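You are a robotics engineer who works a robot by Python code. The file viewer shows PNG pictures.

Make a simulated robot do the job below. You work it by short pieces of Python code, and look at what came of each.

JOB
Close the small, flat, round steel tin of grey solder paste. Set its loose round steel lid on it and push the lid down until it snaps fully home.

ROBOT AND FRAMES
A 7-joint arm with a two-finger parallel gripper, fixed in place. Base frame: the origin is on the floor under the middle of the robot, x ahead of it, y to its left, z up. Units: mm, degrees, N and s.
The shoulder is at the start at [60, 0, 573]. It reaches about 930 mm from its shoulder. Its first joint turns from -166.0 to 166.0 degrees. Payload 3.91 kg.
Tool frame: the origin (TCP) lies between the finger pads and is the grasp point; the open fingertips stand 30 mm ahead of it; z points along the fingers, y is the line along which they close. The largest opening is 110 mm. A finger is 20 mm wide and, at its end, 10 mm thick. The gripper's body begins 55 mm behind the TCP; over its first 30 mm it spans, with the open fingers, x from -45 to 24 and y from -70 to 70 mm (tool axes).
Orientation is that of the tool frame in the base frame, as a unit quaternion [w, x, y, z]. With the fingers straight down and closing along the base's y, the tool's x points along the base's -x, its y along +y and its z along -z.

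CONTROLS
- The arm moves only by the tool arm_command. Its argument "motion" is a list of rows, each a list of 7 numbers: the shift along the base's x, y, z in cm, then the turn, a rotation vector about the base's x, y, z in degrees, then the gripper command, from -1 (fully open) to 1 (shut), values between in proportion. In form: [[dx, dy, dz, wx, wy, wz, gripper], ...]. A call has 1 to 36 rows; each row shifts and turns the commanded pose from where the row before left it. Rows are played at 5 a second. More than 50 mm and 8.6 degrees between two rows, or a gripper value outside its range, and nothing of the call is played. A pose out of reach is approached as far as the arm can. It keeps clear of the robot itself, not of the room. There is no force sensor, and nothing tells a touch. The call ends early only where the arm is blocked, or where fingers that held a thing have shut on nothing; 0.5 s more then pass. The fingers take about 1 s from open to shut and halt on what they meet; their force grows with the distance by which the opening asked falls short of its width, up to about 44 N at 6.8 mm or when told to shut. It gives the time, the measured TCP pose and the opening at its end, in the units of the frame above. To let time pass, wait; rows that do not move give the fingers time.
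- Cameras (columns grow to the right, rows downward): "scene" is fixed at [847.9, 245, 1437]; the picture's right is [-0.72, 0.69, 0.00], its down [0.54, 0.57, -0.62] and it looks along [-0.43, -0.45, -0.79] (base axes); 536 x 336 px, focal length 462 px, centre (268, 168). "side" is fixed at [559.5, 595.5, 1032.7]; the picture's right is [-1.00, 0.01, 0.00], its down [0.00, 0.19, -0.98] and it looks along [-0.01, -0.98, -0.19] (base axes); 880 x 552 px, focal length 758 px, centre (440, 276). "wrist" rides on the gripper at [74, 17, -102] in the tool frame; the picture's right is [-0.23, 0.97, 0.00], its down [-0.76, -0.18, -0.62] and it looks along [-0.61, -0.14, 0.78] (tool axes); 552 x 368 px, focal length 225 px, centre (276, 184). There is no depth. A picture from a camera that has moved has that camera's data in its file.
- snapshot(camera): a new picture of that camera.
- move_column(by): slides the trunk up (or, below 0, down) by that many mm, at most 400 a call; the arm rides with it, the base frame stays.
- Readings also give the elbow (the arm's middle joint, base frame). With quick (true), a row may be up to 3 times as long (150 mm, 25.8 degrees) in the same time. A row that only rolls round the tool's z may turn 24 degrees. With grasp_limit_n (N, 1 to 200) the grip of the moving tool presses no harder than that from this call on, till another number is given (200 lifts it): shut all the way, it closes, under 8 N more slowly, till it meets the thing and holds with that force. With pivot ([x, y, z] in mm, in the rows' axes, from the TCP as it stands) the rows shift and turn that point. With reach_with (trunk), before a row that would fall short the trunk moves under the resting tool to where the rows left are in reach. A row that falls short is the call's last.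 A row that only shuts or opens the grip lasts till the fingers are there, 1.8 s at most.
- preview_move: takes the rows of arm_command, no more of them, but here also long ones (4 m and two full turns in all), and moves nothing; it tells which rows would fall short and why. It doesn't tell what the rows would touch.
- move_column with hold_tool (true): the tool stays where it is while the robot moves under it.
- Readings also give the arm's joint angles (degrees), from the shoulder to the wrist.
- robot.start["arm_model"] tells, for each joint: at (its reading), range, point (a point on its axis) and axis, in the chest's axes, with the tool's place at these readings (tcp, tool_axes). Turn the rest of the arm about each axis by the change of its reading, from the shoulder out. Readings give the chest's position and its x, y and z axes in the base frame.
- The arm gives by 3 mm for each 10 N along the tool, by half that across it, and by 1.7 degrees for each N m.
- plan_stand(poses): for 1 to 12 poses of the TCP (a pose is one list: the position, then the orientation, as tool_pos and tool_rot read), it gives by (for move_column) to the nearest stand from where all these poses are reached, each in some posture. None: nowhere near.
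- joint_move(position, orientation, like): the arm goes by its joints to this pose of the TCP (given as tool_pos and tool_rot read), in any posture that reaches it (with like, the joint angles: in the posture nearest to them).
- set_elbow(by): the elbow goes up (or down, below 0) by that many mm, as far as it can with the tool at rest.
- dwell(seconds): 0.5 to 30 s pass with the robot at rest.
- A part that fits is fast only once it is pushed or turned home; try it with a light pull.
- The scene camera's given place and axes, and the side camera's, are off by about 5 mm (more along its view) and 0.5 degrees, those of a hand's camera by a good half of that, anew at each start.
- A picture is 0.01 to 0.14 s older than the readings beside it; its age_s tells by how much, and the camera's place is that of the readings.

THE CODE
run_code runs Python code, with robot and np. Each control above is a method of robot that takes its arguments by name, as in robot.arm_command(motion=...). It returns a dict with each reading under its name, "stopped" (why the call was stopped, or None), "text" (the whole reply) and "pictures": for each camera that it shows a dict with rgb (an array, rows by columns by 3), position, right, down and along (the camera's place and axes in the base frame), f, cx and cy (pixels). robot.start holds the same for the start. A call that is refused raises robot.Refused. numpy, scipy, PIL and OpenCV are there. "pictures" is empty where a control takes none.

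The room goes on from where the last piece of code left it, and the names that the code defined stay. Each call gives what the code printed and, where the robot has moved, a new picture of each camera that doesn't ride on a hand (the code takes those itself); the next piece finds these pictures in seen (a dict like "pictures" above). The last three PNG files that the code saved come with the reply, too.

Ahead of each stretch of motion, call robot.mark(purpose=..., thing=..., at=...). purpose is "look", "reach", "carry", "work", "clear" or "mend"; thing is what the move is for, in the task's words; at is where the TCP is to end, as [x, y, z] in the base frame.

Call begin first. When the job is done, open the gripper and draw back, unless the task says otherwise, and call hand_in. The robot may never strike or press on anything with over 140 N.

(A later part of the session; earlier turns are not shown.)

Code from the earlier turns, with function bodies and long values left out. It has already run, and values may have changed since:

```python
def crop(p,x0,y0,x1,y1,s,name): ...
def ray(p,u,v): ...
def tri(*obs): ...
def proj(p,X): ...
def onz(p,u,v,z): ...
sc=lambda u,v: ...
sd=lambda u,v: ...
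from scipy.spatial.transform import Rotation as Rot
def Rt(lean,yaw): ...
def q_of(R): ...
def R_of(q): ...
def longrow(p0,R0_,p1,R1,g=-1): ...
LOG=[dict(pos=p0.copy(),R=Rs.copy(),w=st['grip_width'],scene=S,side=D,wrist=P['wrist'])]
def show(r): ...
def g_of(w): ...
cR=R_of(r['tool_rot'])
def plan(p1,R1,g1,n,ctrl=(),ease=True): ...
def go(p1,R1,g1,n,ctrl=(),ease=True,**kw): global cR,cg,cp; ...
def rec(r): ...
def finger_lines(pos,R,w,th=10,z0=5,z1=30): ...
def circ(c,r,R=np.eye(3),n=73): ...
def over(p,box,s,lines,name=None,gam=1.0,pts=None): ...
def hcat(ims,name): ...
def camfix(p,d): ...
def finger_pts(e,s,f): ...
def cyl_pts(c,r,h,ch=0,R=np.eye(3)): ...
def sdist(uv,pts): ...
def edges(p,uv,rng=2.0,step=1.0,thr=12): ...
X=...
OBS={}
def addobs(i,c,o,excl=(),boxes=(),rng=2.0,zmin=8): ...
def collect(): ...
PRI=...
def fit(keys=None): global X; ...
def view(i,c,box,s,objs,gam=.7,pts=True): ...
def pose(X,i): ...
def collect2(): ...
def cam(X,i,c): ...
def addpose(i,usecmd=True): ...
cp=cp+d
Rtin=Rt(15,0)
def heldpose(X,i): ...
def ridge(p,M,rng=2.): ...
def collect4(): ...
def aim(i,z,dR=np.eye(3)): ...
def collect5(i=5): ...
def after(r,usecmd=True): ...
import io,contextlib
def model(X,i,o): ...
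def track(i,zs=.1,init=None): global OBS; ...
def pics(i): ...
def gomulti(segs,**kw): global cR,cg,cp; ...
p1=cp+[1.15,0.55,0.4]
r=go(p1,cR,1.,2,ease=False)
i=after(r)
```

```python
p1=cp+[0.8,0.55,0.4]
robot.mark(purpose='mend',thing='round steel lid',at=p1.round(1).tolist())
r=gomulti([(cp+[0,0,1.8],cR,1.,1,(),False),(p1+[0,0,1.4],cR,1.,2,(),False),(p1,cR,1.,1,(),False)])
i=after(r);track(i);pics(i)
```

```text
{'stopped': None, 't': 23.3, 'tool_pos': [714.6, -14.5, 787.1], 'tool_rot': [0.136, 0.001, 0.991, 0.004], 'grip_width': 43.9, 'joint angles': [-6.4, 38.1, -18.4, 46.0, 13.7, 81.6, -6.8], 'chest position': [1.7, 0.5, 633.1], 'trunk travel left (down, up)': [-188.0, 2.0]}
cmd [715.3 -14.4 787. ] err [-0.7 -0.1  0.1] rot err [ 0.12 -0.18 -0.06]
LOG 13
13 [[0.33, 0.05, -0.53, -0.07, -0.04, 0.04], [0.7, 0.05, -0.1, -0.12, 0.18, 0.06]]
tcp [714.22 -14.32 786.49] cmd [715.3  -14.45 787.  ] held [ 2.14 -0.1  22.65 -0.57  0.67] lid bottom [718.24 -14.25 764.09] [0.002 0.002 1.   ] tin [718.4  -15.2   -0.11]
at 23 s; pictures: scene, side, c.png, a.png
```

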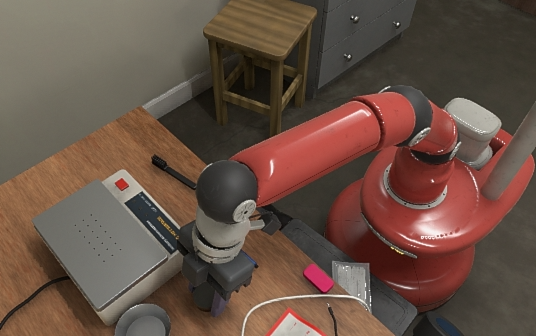

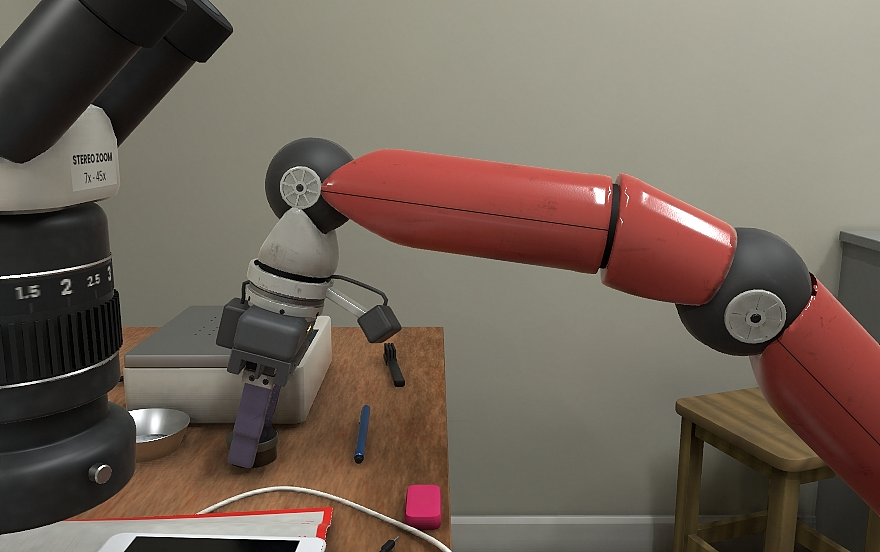

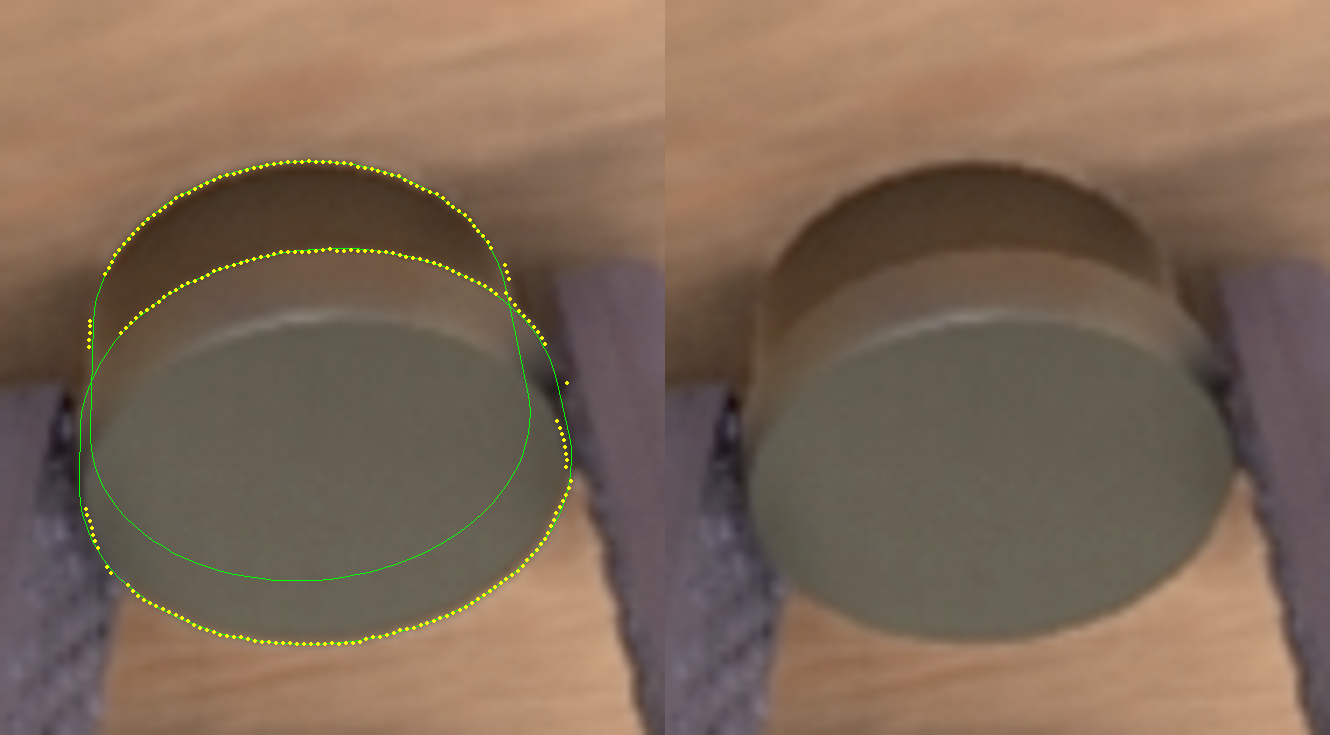

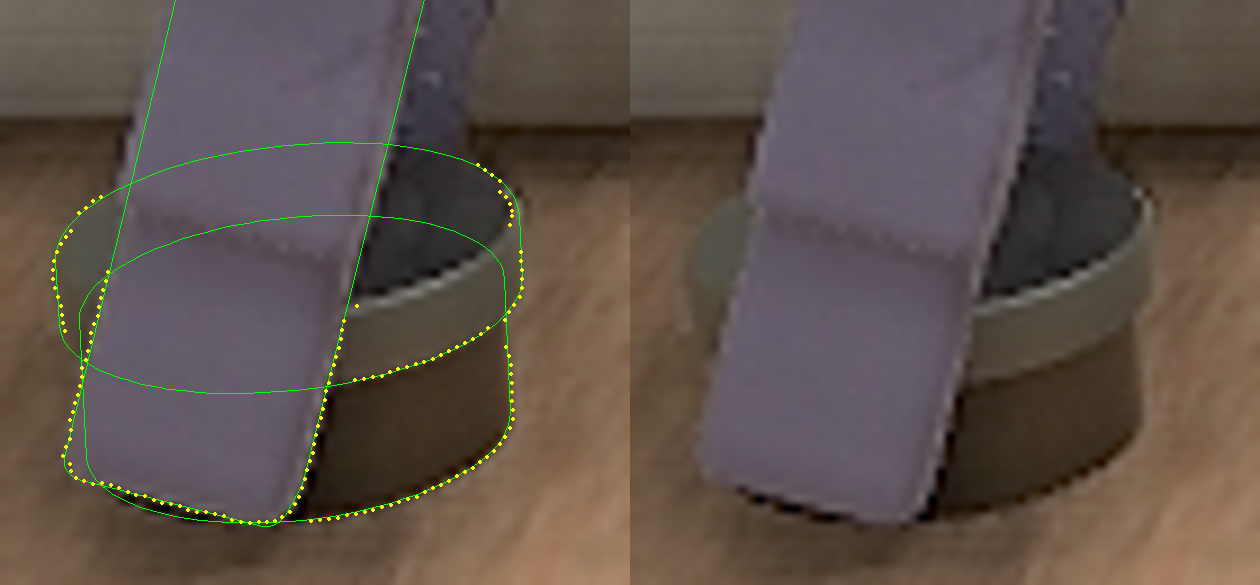

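```python
p1=cp+[0.1,-0.55,0.3]
robot.mark(purpose='mend',thing='round steel lid',at=p1.round(1).tolist())
r=go(p1,cR,1.,1,ease=False)
i=after(r);track(i);pics(i)
```

```text
{'stopped': None, 't': 23.9, 'tool_pos': [715.0, -13.9, 786.2], 'tool_rot': [0.137, 0.001, 0.991, 0.004], 'grip_width': 43.9, 'joint angles': [-6.3, 38.0, -18.4, 46.2, 13.7, 81.5, -6.9], 'chest position': [1.7, 0.5, 633.1], 'trunk travel left (down, up)': [-188.0, 2.0]}
cmd [715.4 -15.  787.3] err [-0.4  1.1 -1.1] rot err [ 0.12 -0.29 -0.06]
LOG 14
14 [[-0.32, -0.45, 1.07, -0.05, -0.03, 0.15], [0.4, -1.1, 1.1, -0.12, 0.29, 0.06]]
tcp [713.9  -14.5  786.46] cmd [715.4 -15.  787.3] held [ 2.15 -0.11 22.62 -0.53  0.7 ] lid bottom [717.92 -14.45 764.1 ] [0.002 0.002 1.   ] tin [718.44 -14.9   -0.1 ]
at 24 s; pictures: scene, side, c.png, a.png
```

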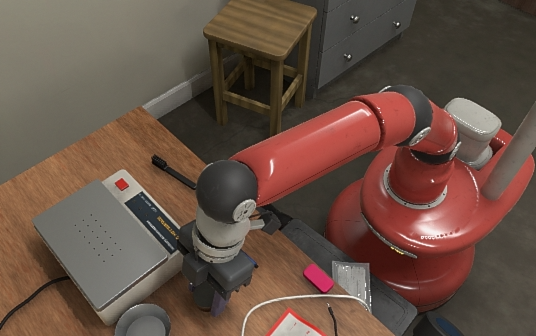

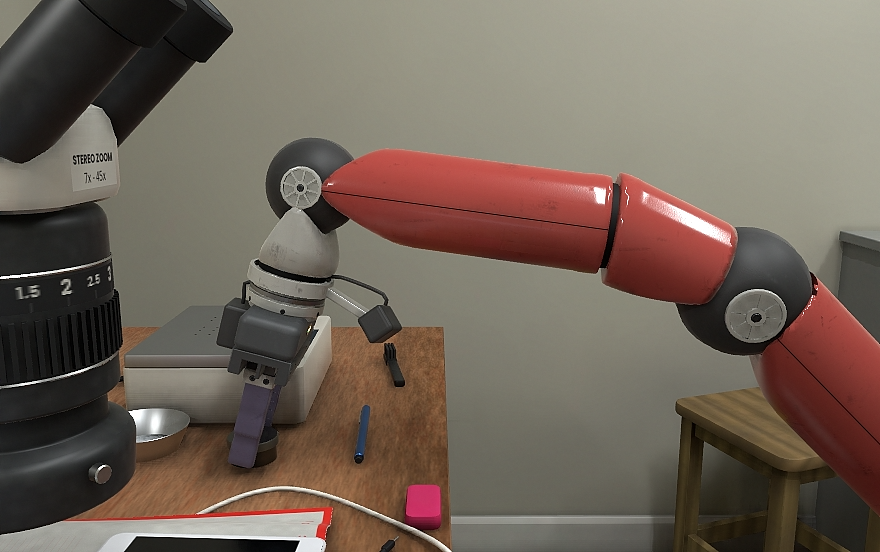

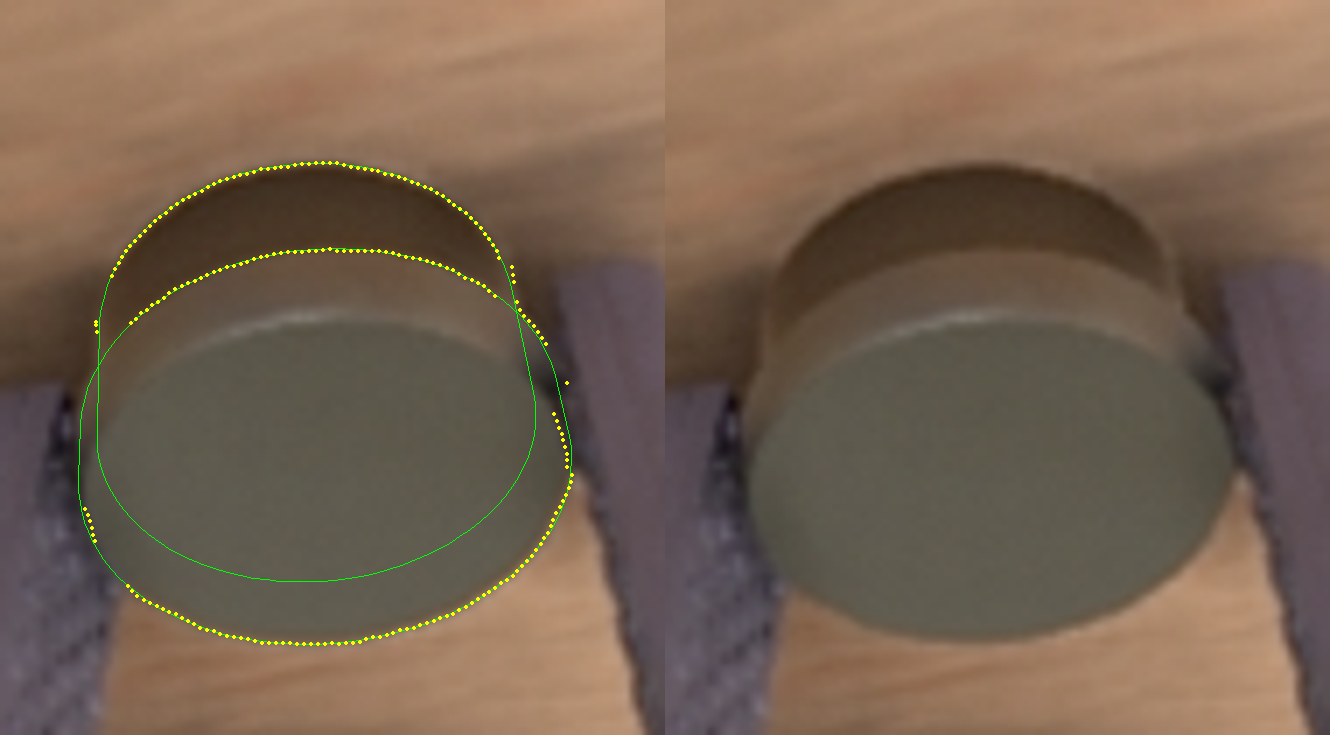

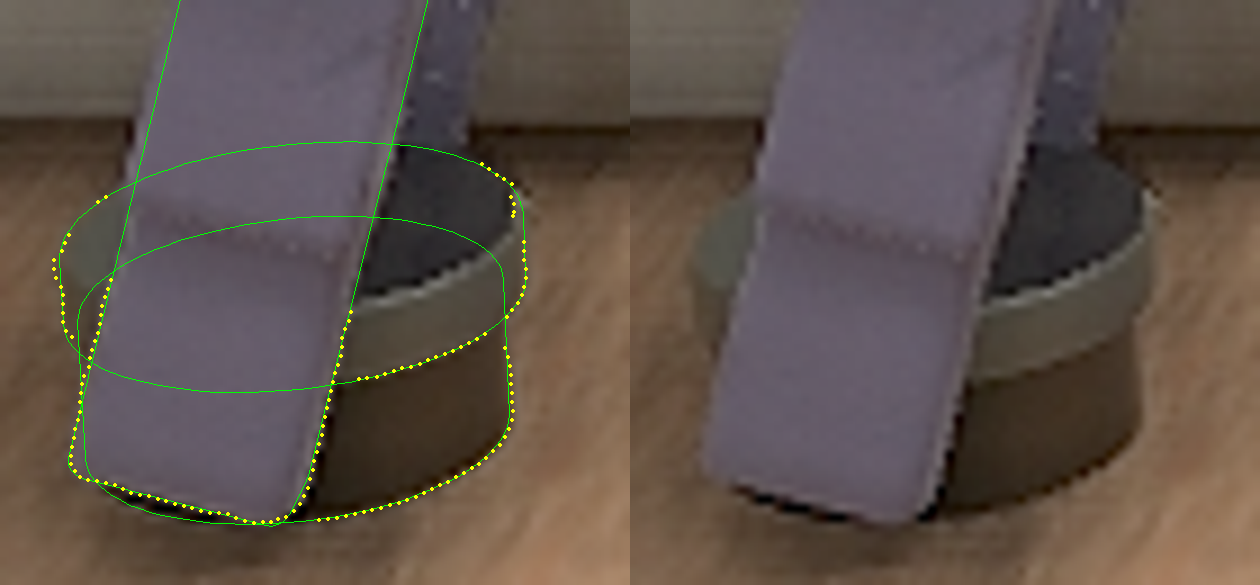

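```python
pa=cp+[0.3,-0.3,0];pb=np.array([719.8,-15.0,808.5])
robot.mark(purpose='clear',thing='round steel lid',at=pb.round(1).tolist())
g=g_of(56)
r=gomulti([(pa,cR,1.,2,(),False),(pa,cR,g,1,(),False),(pb,cR,g,5,(),True)])
robot.mark(purpose='reach',thing='round steel lid',at=pb.round(1).tolist())
r=gomulti([(pb,cR,1.,1,(),False)])
i=after(r)
def track2(i,init,tinz=0,zs=.1):
    q=pose(X,i);h=np.r_[(np.array(init)-q['pos'])@q['R'],Rot.from_matrix((q['R']@Rtin.T).T).as_rotvec(degrees=True)[:2]]
    X['held%d'%i]=h;PRI['held%d'%i]=(h.copy(),np.array([2,2,2,3,3]))
    X['tin%d'%i]=X['tin%d'%(i-1)].copy();X['tin%d'%i][2]=tinz;PRI['tin%d'%i]=(X['tin%d'%i].copy(),np.array([3,3,zs]))
    global OBS
    keep=OBS;OBS={}
    for k in range(4):
        addobs(i,'wrist','tin',['held'],rng=2);addobs(i,'wrist','held',['f+','f-'],rng=2)
        addobs(i,'side','f+',['f-'],rng=1.2);addobs(i,'side','held',['f+','f-'],rng=1.5);addobs(i,'side','tin',['f+','held'],rng=1.8)
        with contextlib.redirect_stdout(io.StringIO()): fit(['p%d'%i,'held%d'%i,'tin%d'%i])
    keep.update(OBS);OBS=keep
    c,R=heldpose(X,i);M=model(X,i,'f+');print('tcp',pose(X,i)['pos'].round(2),'cmd',LOG[i]['cmd'][0].round(2),'lid bottom',c.round(2),R[:,2].round(3),'tin',X['tin%d'%i].round(2),'low tip',M[M[:,2].argmin()].round(1))
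def pics2(i):
    hcat([view(i,'wrist',(230,70,325,180),7,['held','tin']),view(i,'wrist',(230,70,325,180),7,[])],'c.png')
    hcat([view(i,'side',(220,410,290,475),9,['f+','held','tin']),view(i,'side',(220,410,290,475),9,[])],'a.png')
track2(i,[718.2,-14.8,763.9]);pics2(i)
```

```text
{'stopped': None, 't': 26.0, 'tool_pos': [718.8, -14.8, 807.7], 'tool_rot': [0.135, 0.0, 0.991, 0.003], 'grip_width': 56.0, 'joint angles': [-4.6, 41.4, -18.0, 36.3, 14.2, 87.7, -6.0], 'chest position': [1.8, 0.5, 633.1], 'trunk travel left (down, up)': [-188.0, 2.0]}
cmd [719.8 -15.  808.5] err [-1.   0.2 -0.8] rot err [-0.01 -0.06  0.04]
{'stopped': None, 't': 27.0, 'tool_pos': [718.3, -14.8, 808.1], 'tool_rot': [0.135, 0.0, 0.991, 0.002], 'grip_width': 0.1, 'joint angles': [-4.6, 41.5, -18.1, 36.1, 14.1, 88.1, -6.0], 'chest position': [1.8, 0.5, 633.1], 'trunk travel left (down, up)': [-188.0, 2.0]}
cmd [719.8 -15.  808.5] err [-1.5  0.2 -0.4] rot err [-0.12 -0.06  0.03]
LOG 15
15 [[2.0, -0.84, -0.96, 0.02, 0.03, 0.12], [1.5, -0.2, 0.4, 0.12, 0.06, -0.03]]
tcp [718.73 -15.5  808.07] cmd [719.8 -15.  808.5] lid bottom [718.15 -14.8  763.88] [0.003 0.004 1.   ] tin [718.31 -14.82   0.01] low tip [718.1 -13.  776.9]
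at 27 s; pictures: scene, side, c.png, a.png
```

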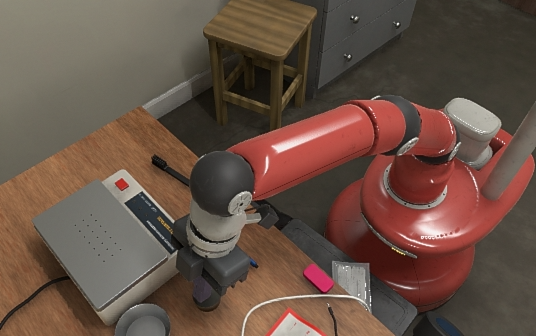

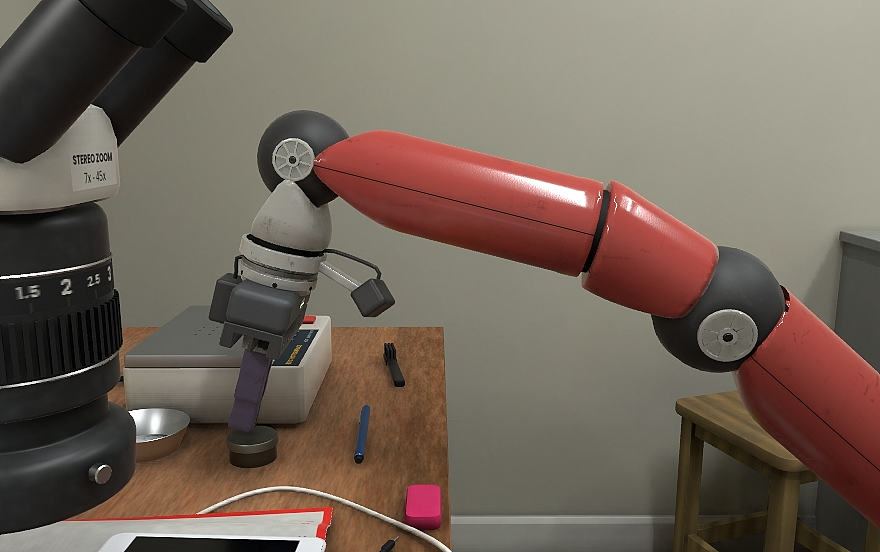

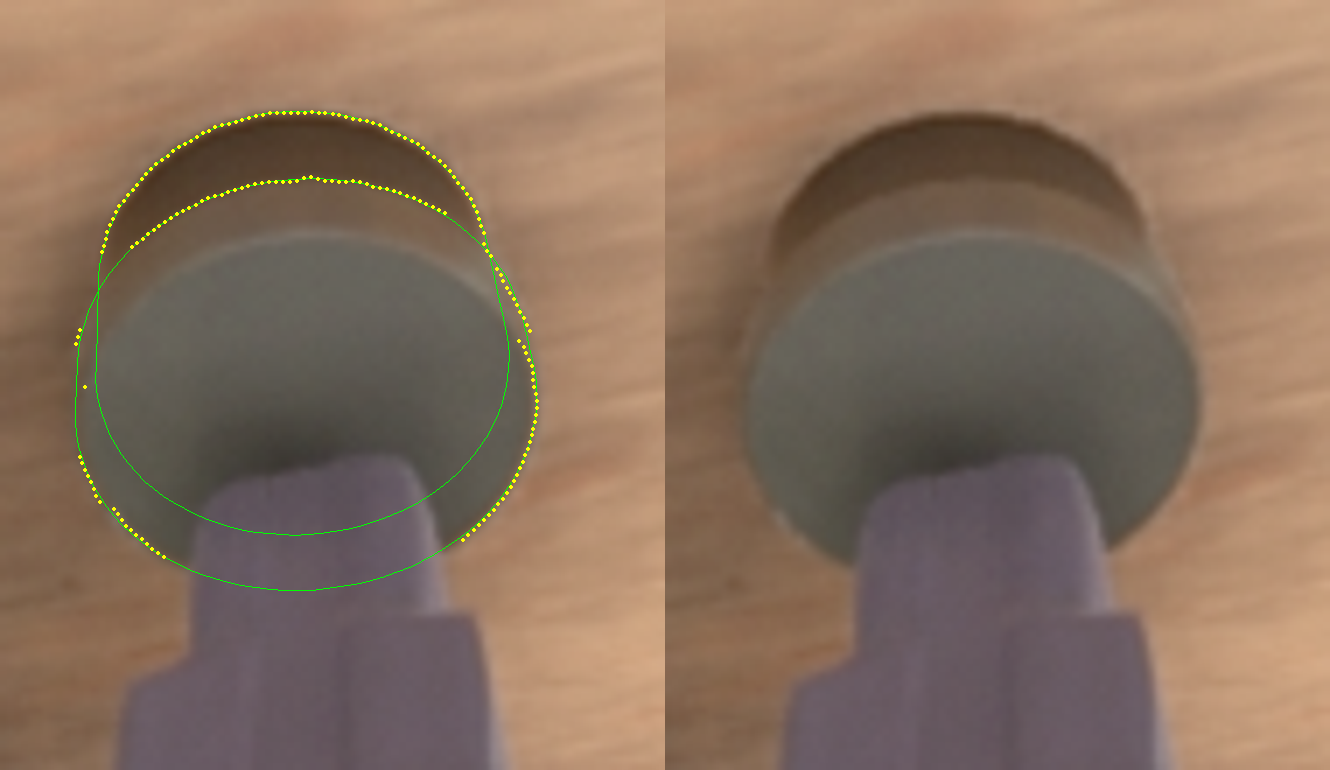

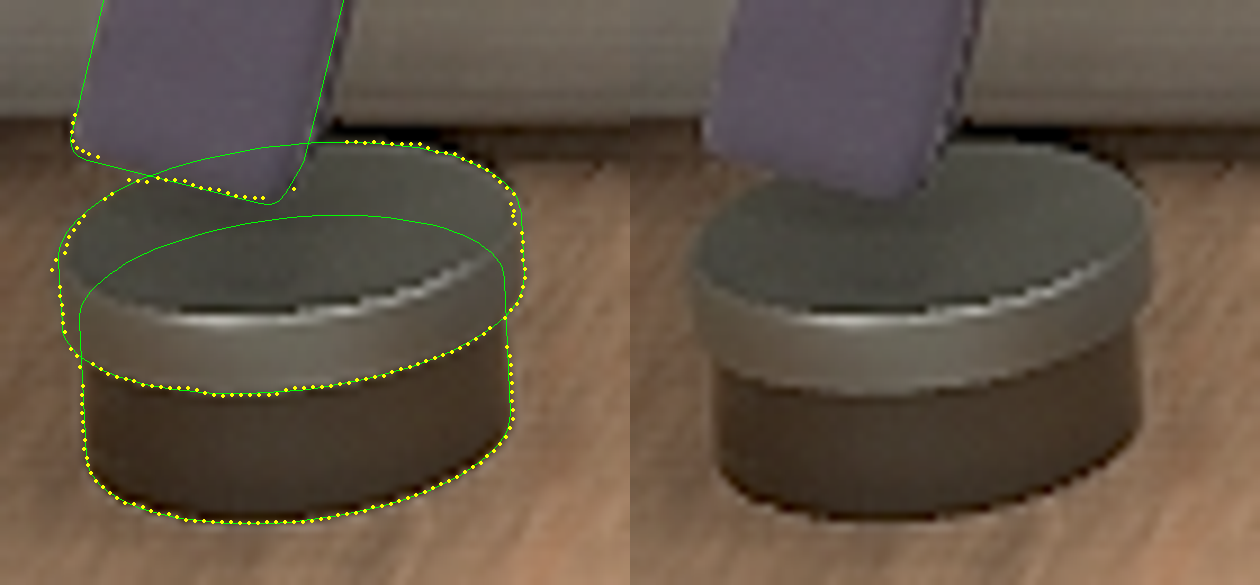

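```python
pc=np.array([720.2,-14.6,802.7]);Rc=cR.copy()
def pp(o): return pc+[0.2*o,0,-o], Rot.from_euler('y',.08*o,degrees=True).as_matrix()@Rc
robot.mark(purpose='work',thing='round steel lid',at=(pc+[0,0,-6]).round(1).tolist())
r=gomulti([(pc,Rc,1.,2,(),False),(*pp(13),1.,5,(),False),(*pp(23),1.,7,(),False)])
i=after(r,False)
hcat([view(i,'wrist',(230,75,325,185),6,[]),view(i,'side',(220,410,290,475),9,[])],'b.png')
```

```text
{'stopped': None, 't': 30.2, 'tool_pos': [718.0, -14.6, 799.8], 'tool_rot': [0.133, -0.001, 0.991, 0.001], 'grip_width': 0.1, 'joint angles': [-4.8, 41.8, -17.9, 37.4, 13.9, 86.7, -6.3], 'chest position': [-0.9, 1.5, 633.7], 'trunk travel left (down, up)': [-188.0, 2.0]}
cmd [724.8 -14.6 779.7] err [-6.8  0.  20.1] rot err [-0.25 -1.68  0.13]
LOG 16
16 [[-0.09, 0.06, 0.29, -0.17, -0.05, 0.18]]
at 30 s; pictures: scene, side, b.png
```

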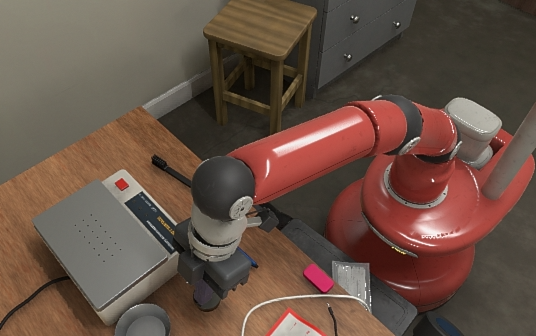

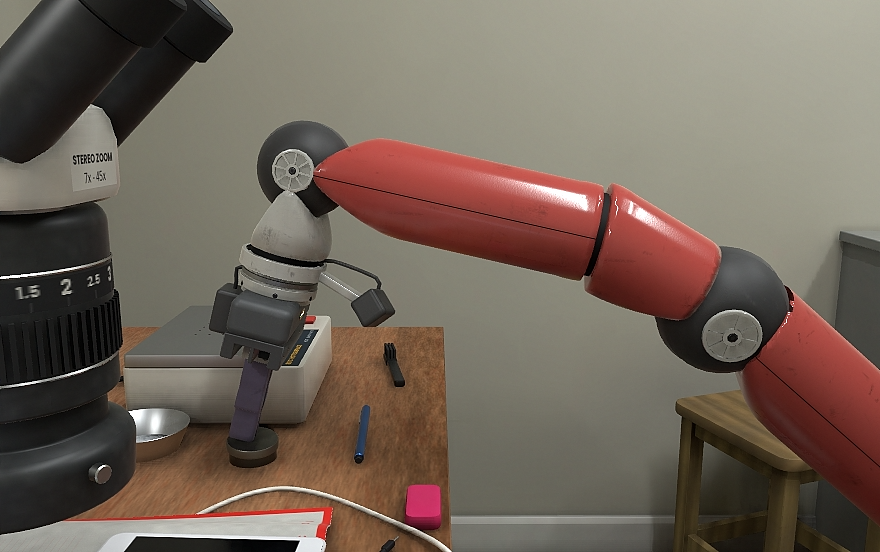

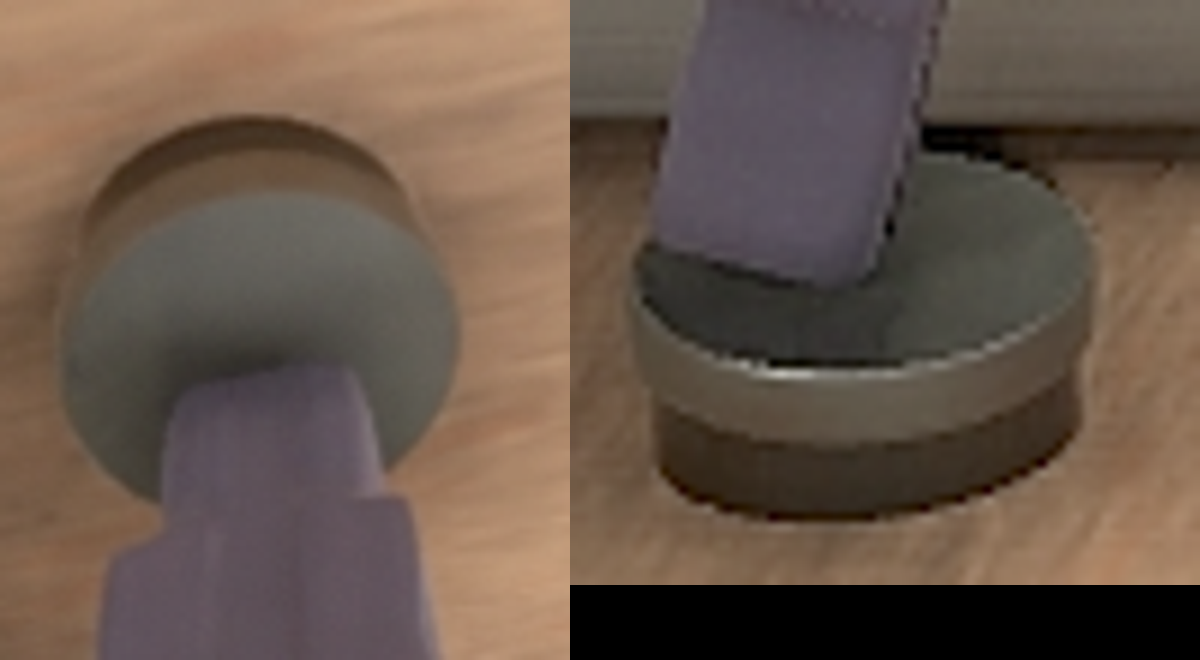

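```python
def track2(i,init,tinz=0,zs=.1,tilt=(0,0),tin=None):
    q=pose(X,i);h=np.r_[(np.array(init)-q['pos'])@q['R'],Rot.from_matrix((q['R']@Rtin.T).T).as_rotvec(degrees=True)[:2]+np.array(tilt)]
    X['held%d'%i]=h;PRI['held%d'%i]=(h.copy(),np.array([2,2,2,5,5]))
    X['tin%d'%i]=X['tin%d'%(i-1)].copy();X['tin%d'%i][2]=tinz
    if tin is not None:X['tin%d'%i][:2]=tin
    PRI['tin%d'%i]=(X['tin%d'%i].copy(),np.array([3,3,zs]))
    global OBS
    keep=OBS;OBS={}
    for k in range(5):
        addobs(i,'wrist','tin',['held'],rng=2);addobs(i,'wrist','held',['f+','f-'],rng=2)
        addobs(i,'side','f+',['f-'],rng=1.2);addobs(i,'side','held',['f+','f-'],rng=1.5);addobs(i,'side','tin',['f+','held'],rng=1.8)
        with contextlib.redirect_stdout(io.StringIO()): fit(['p%d'%i,'held%d'%i,'tin%d'%i])
    keep.update(OBS);OBS=keep
    c,R=heldpose(X,i);M=model(X,i,'f+');n=R[:,2];print('tcp',pose(X,i)['pos'].round(2),'cmd',LOG[i]['cmd'][0].round(2),'lid bottom',c.round(2),n.round(3),'tilt',np.degrees(np.arccos(n[2])).round(2),'tin',X['tin%d'%i].round(2),'low tip',M[M[:,2].argmin()].round(1))
track2(16,[718.5,-15,761.2],tilt=(-5,-4));pics2(16)
```

```text
tcp [718.32 -14.38 800.03] cmd [724.8 -14.6 779.7] lid bottom [718.23 -14.84 761.08] [-0.065  0.11   0.992] tilt 7.34 tin [718.39 -14.94  -0.01] low tip [717.6 -12.  768.8]
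at 30 s; pictures: c.png, a.png
```

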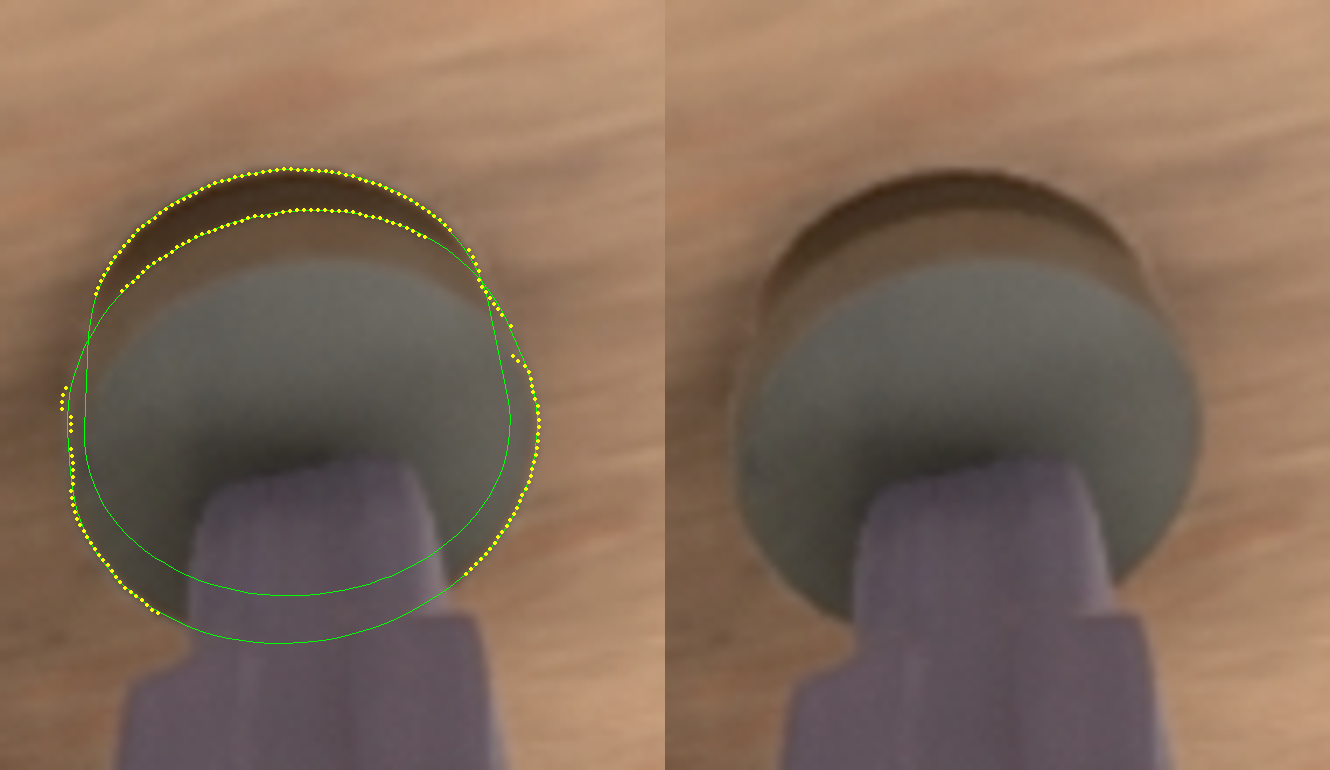

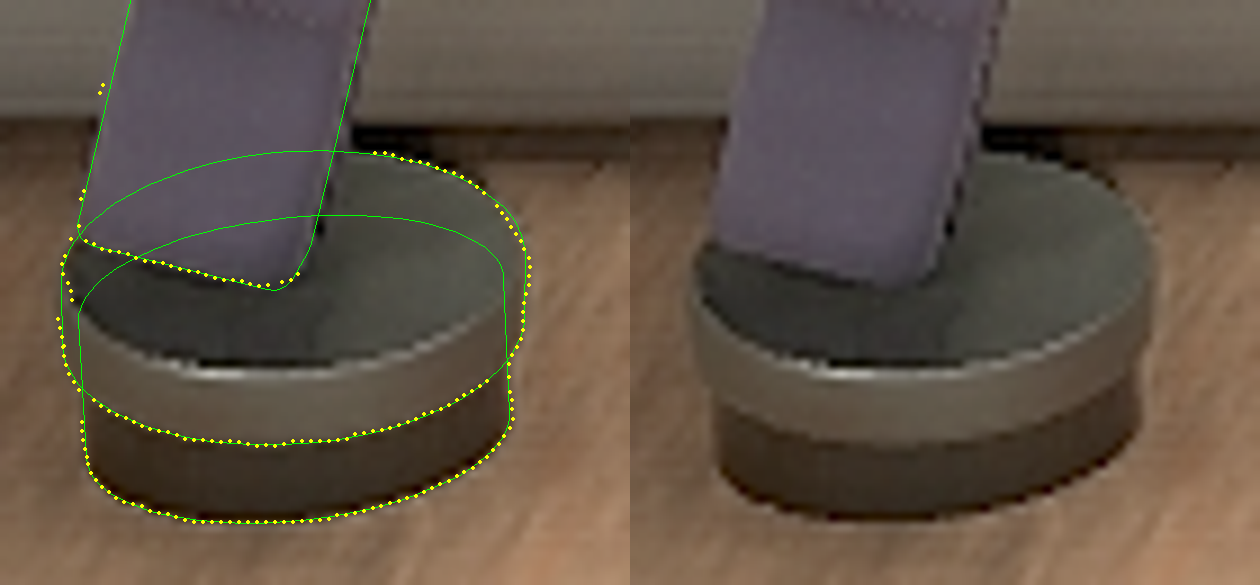

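```python
pup=np.array([720.4,-14.6,803.0])
pc=np.array([727.6,-20.3,801.8])
robot.mark(purpose='work',thing='round steel lid',at=(pc+[-1,0,-5]).round(1).tolist())
r=gomulti([(pup,Rc,1.,4,(),False),(pc,Rc,1.,4,(pup+[2,-1,4],pc+[0,0,5]),False),(*pp(12),1.,5,(),False),(*pp(22),1.,7,(),False)])
i=after(r,False)
hcat([view(i,'wrist',(230,70,335,180),6,[]),view(i,'side',(220,410,290,475),9,[])],'b.png')
```

```text
{'stopped': None, 't': 34.5, 'tool_pos': [728.3, -20.2, 796.7], 'tool_rot': [0.132, 0.001, 0.991, 0.003], 'grip_width': 0.1, 'joint angles': [-3.1, 44.8, -17.1, 32.0, 14.4, 89.2, -5.9], 'chest position': [-0.5, 1.2, 633.6], 'trunk travel left (down, up)': [-188.0, 2.0]}
cmd [732.  -20.3 779.8] err [-3.7  0.1 16.9] rot err [ 0.01 -1.48 -0.07]
LOG 17
17 [[-1.1, -0.83, -0.28, -0.07, 0.05, 0.05]]
at 34 s; pictures: scene, side, b.png
```

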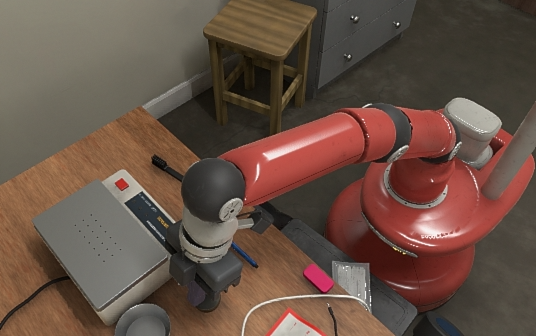

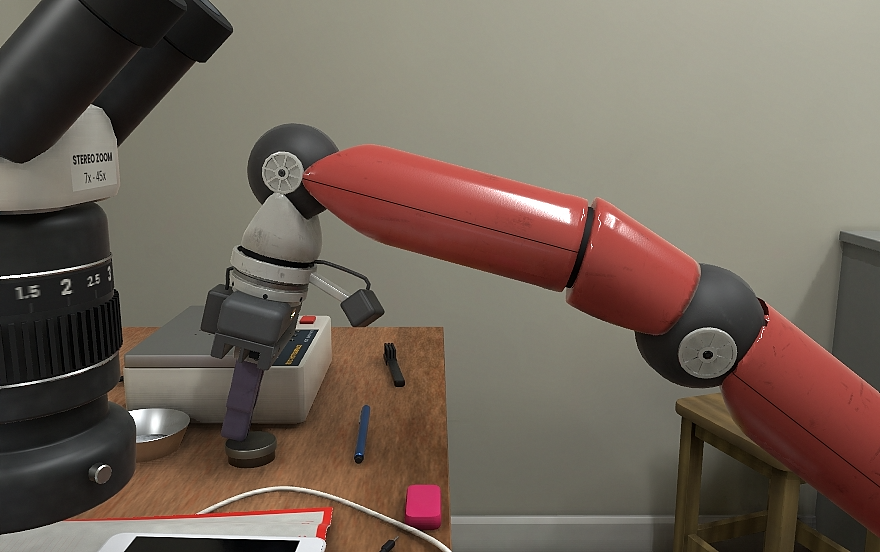

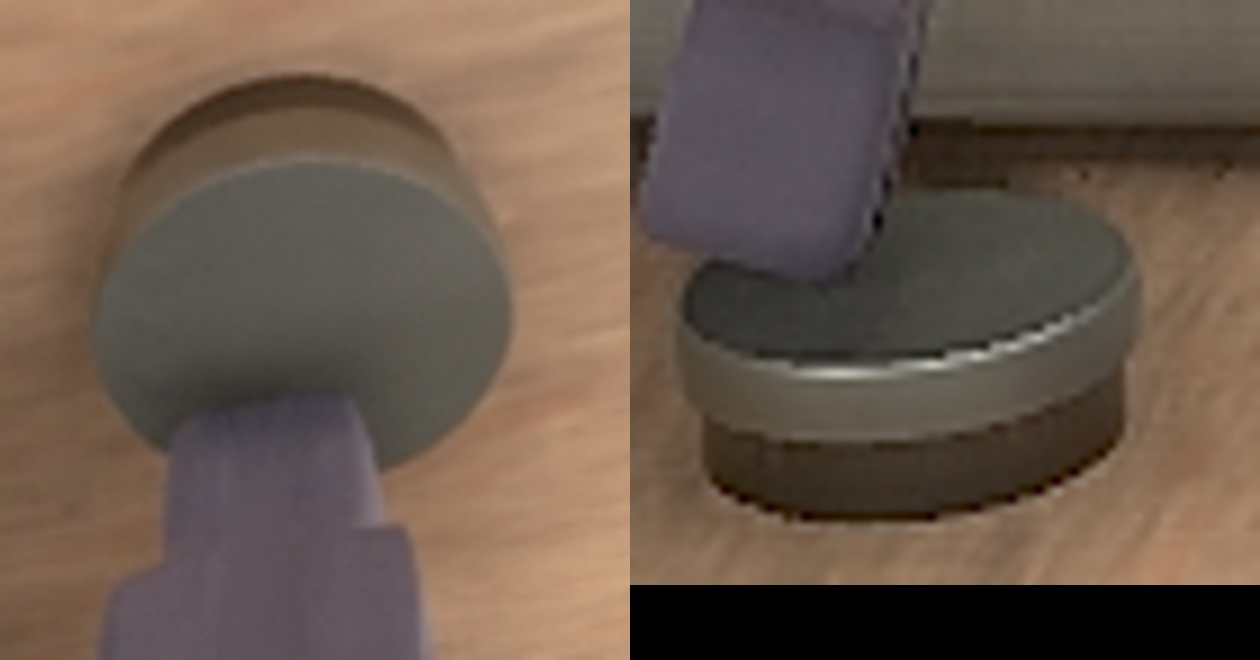

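```python
track2(17,[719.6,-15,758.6],tin=[719.6,-15]);pics2(17)
```

```text
tcp [727.28 -21.01 797.51] cmd [732.  -20.3 779.8] lid bottom [719.66 -14.79 758.85] [ 0.012 -0.003  1.   ] tilt 0.73 tin [719.66 -14.72  -0.01] low tip [726.5 -18.5 766.3]
at 34 s; pictures: c.png, a.png
```

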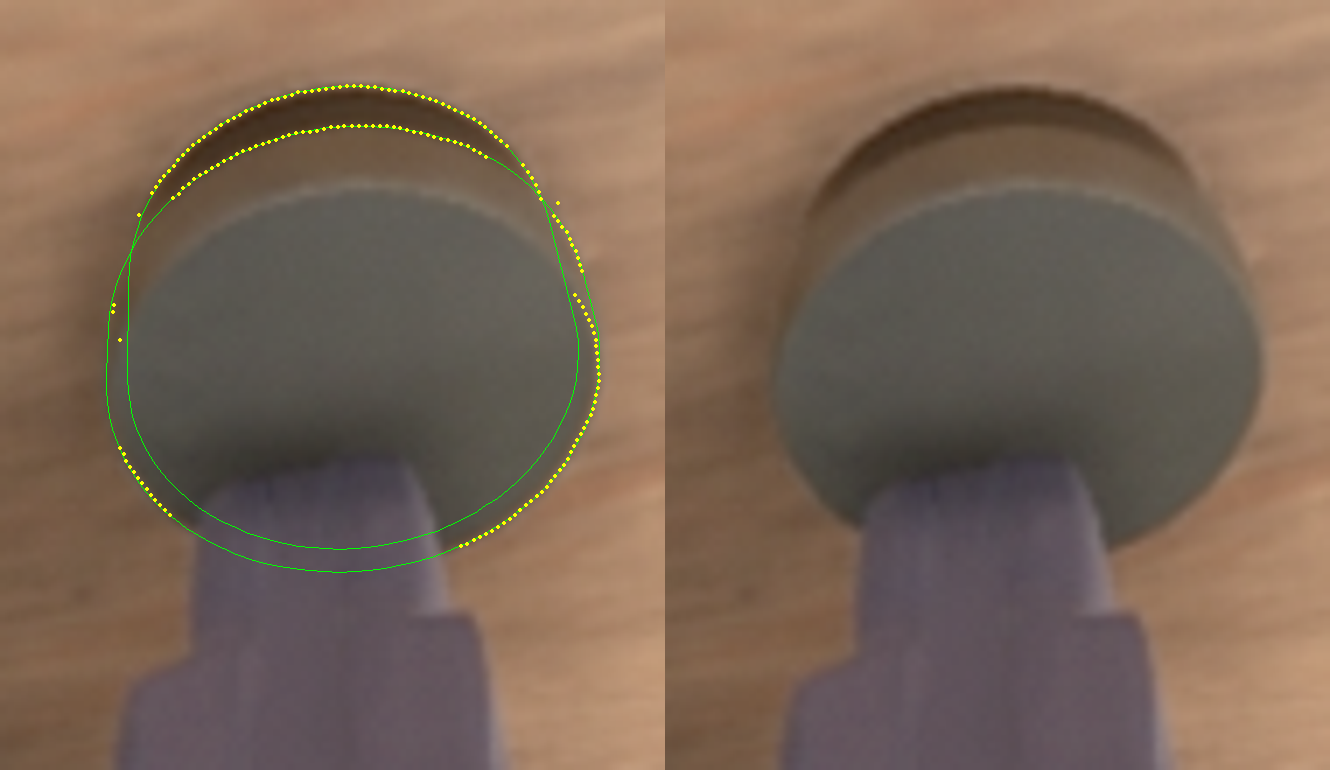

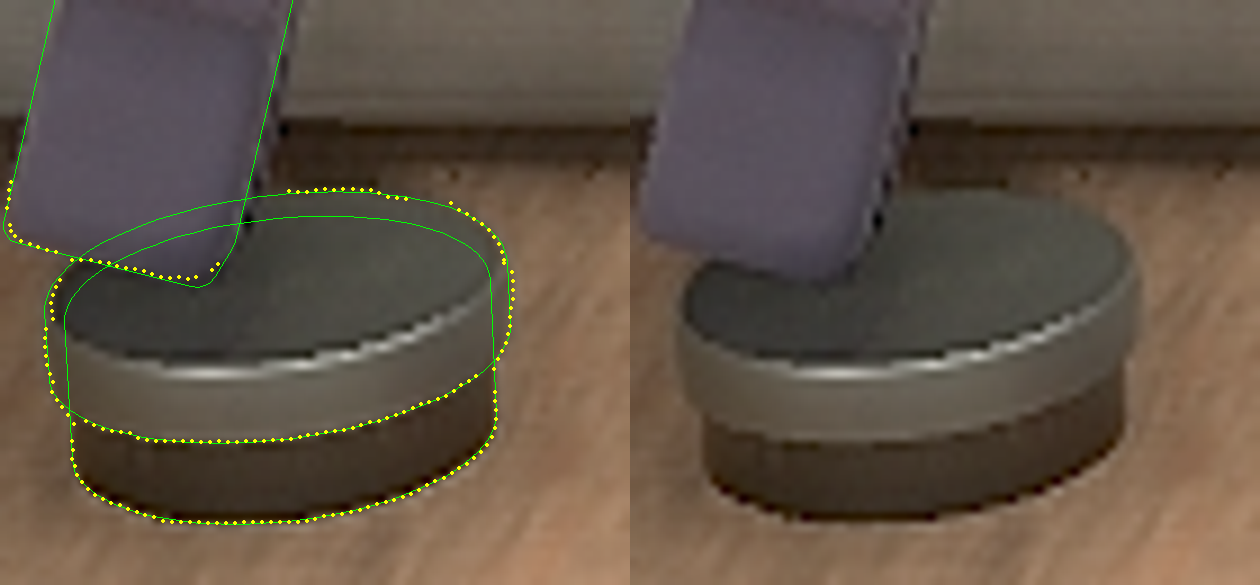

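```python
pup=np.array([728.2,-20.5,798.2]);pb=np.array([717.0,-14.7,804.])
robot.mark(purpose='reach',thing='round steel lid',at=[716.7,-14.7,789.5])
r=gomulti([(pup,Rc,1.,4,(),False),(pup+[-1,.5,3.5],Rc,1.,1,(),False),(pb,Rc,g_of(57),4,(),False)])
i=after(r);track2(i,[719.6,-14.8,758.9]);pics2(i)
```

```text
{'stopped': None, 't': 36.5, 'tool_pos': [716.0, -14.7, 802.6], 'tool_rot': [0.137, -0.001, 0.991, 0.004], 'grip_width': 57.1, 'joint angles': [-4.9, 39.9, -17.4, 39.6, 13.5, 85.8, -6.2], 'chest position': [2.7, 0.6, 634.1], 'trunk travel left (down, up)': [-188.0, 2.0]}
cmd [717.  -14.7 804. ] err [-1.   0.  -1.4] rot err [ 0.09 -0.29  0.17]
LOG 18
18 [[0.95, -0.1, 0.38, -0.14, -0.0, 0.15], [1.0, 0.0, 1.4, -0.09, 0.29, -0.17]]
tcp [716.77 -14.77 803.15] cmd [717.  -14.7 804. ] lid bottom [720.17 -14.67 758.96] [-0.006  0.001  1.   ] tilt 0.36 tin [720.14 -14.42   0.01] low tip [716.2  16.3 772.1]
at 37 s; pictures: scene, side, c.png, a.png
```

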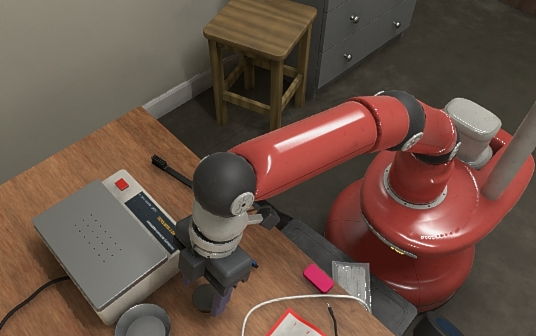

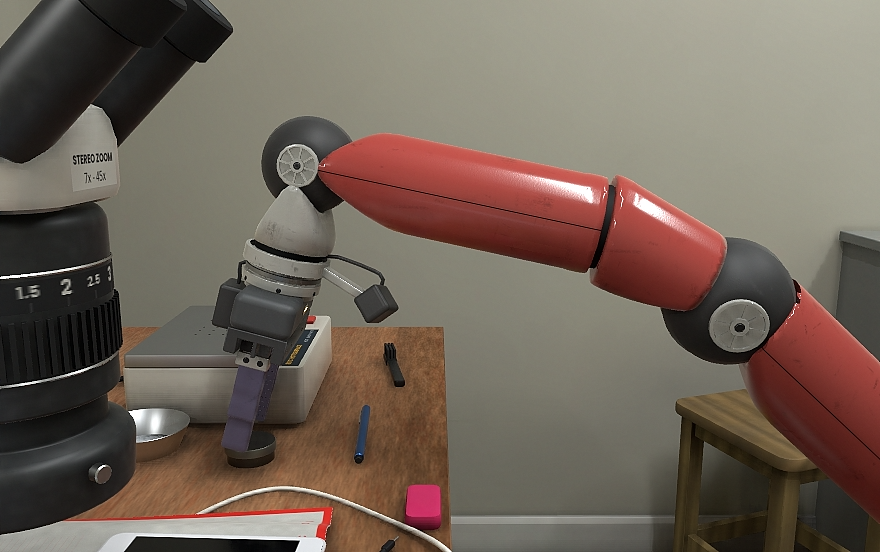

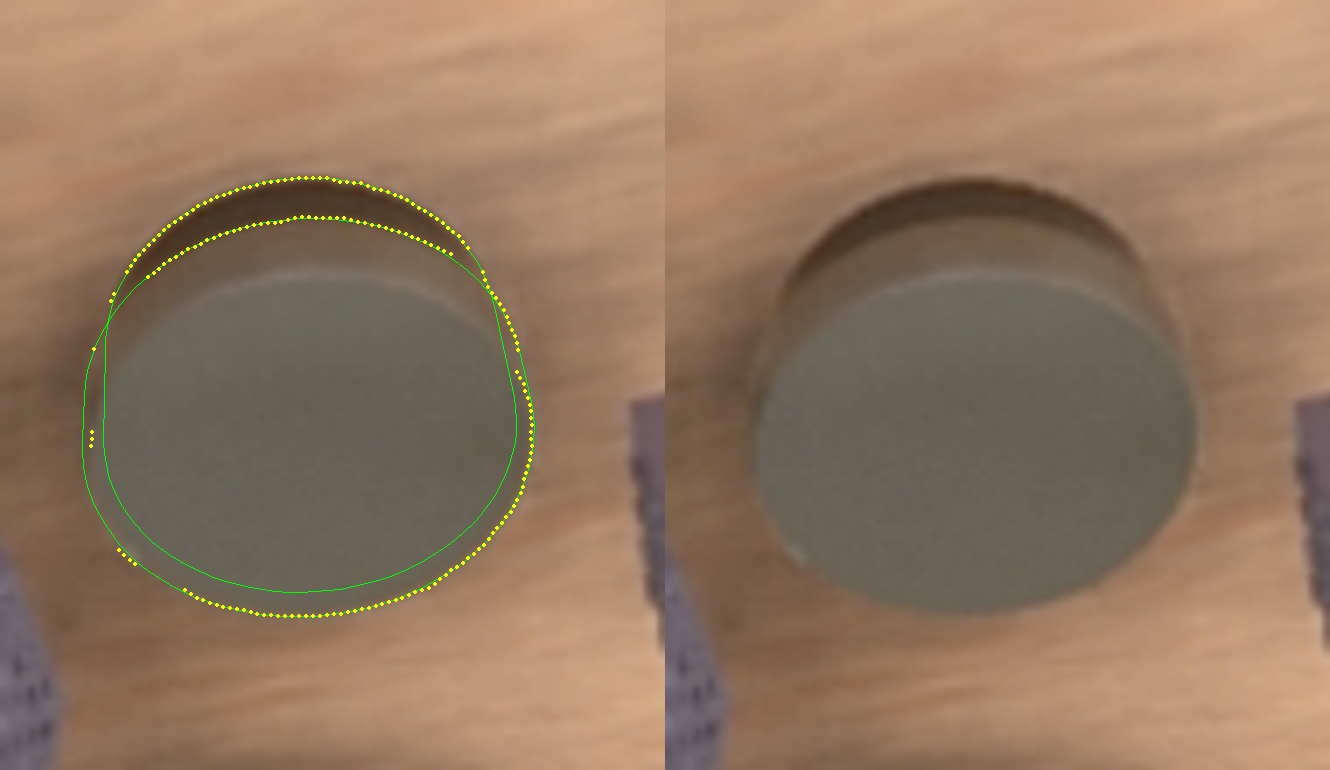

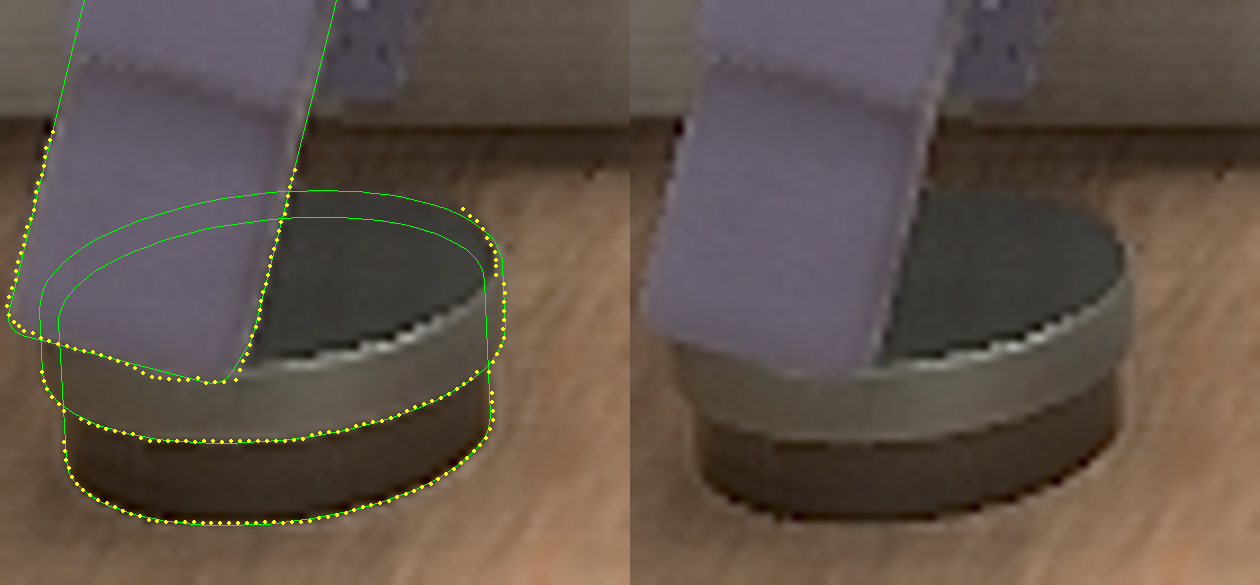

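```python
pg=np.array([716.8,-14.6,789.3])
robot.mark(purpose='reach',thing='round steel lid',at=pg.tolist())
r=gomulti([(pg,Rc,g_of(53),4,(),True),(pg,Rc,1.,1,(),False)],grasp_limit_n=20)
robot.mark(purpose='work',thing='round steel lid',at=(pg+[0,0,6]).tolist())
r=gomulti([(pg+[0,0,6],Rc,1.,3,(),True)])
i=after(r)
hcat([view(i,'wrist',(230,85,325,195),6,[]),view(i,'side',(215,405,290,475),9,[])],'b.png')
track2(i,[720.1,-14.6,765],tinz=6,zs=3);pics2(i)
```

```text
{'stopped': None, 't': 39.1, 'tool_pos': [717.3, -14.9, 788.0], 'tool_rot': [0.136, -0.003, 0.991, 0.003], 'grip_width': 44.3, 'joint angles': [-5.6, 38.9, -17.4, 44.1, 13.1, 82.4, -6.6], 'chest position': [2.8, 0.6, 634.1], 'trunk travel left (down, up)': [-188.0, 2.0]}
cmd [716.8 -14.6 789.3] err [ 0.5 -0.3 -1.3] rot err [-0.06 -0.18  0.38]
{'stopped': None, 't': 40.8, 'tool_pos': [718.0, -14.1, 795.0], 'tool_rot': [0.137, -0.001, 0.991, 0.004], 'grip_width': 44.1, 'joint angles': [-5.2, 39.4, -17.3, 41.9, 13.2, 84.0, -6.4], 'chest position': [2.8, 0.6, 634.1], 'trunk travel left (down, up)': [-188.0, 2.0]}
cmd [716.8 -14.6 795.3] err [ 1.2  0.5 -0.3] rot err [ 0.09 -0.29  0.17]
LOG 19
19 [[0.25, -1.7, 0.08, -0.2, 0.07, 0.1], [-1.2, -0.5, 0.3, -0.09, 0.29, -0.17]]
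tcp [717.48 -14.87 795.06] cmd [716.8 -14.6 795.3] lid bottom [720.54 -14.37 764.35] [ 0.036 -0.092  0.995] tilt 5.66 tin [717.58 -14.3    8.59] low tip [716.9   9.7 764. ]
at 41 s; pictures: scene, side, b.png, c.png, a.png
```

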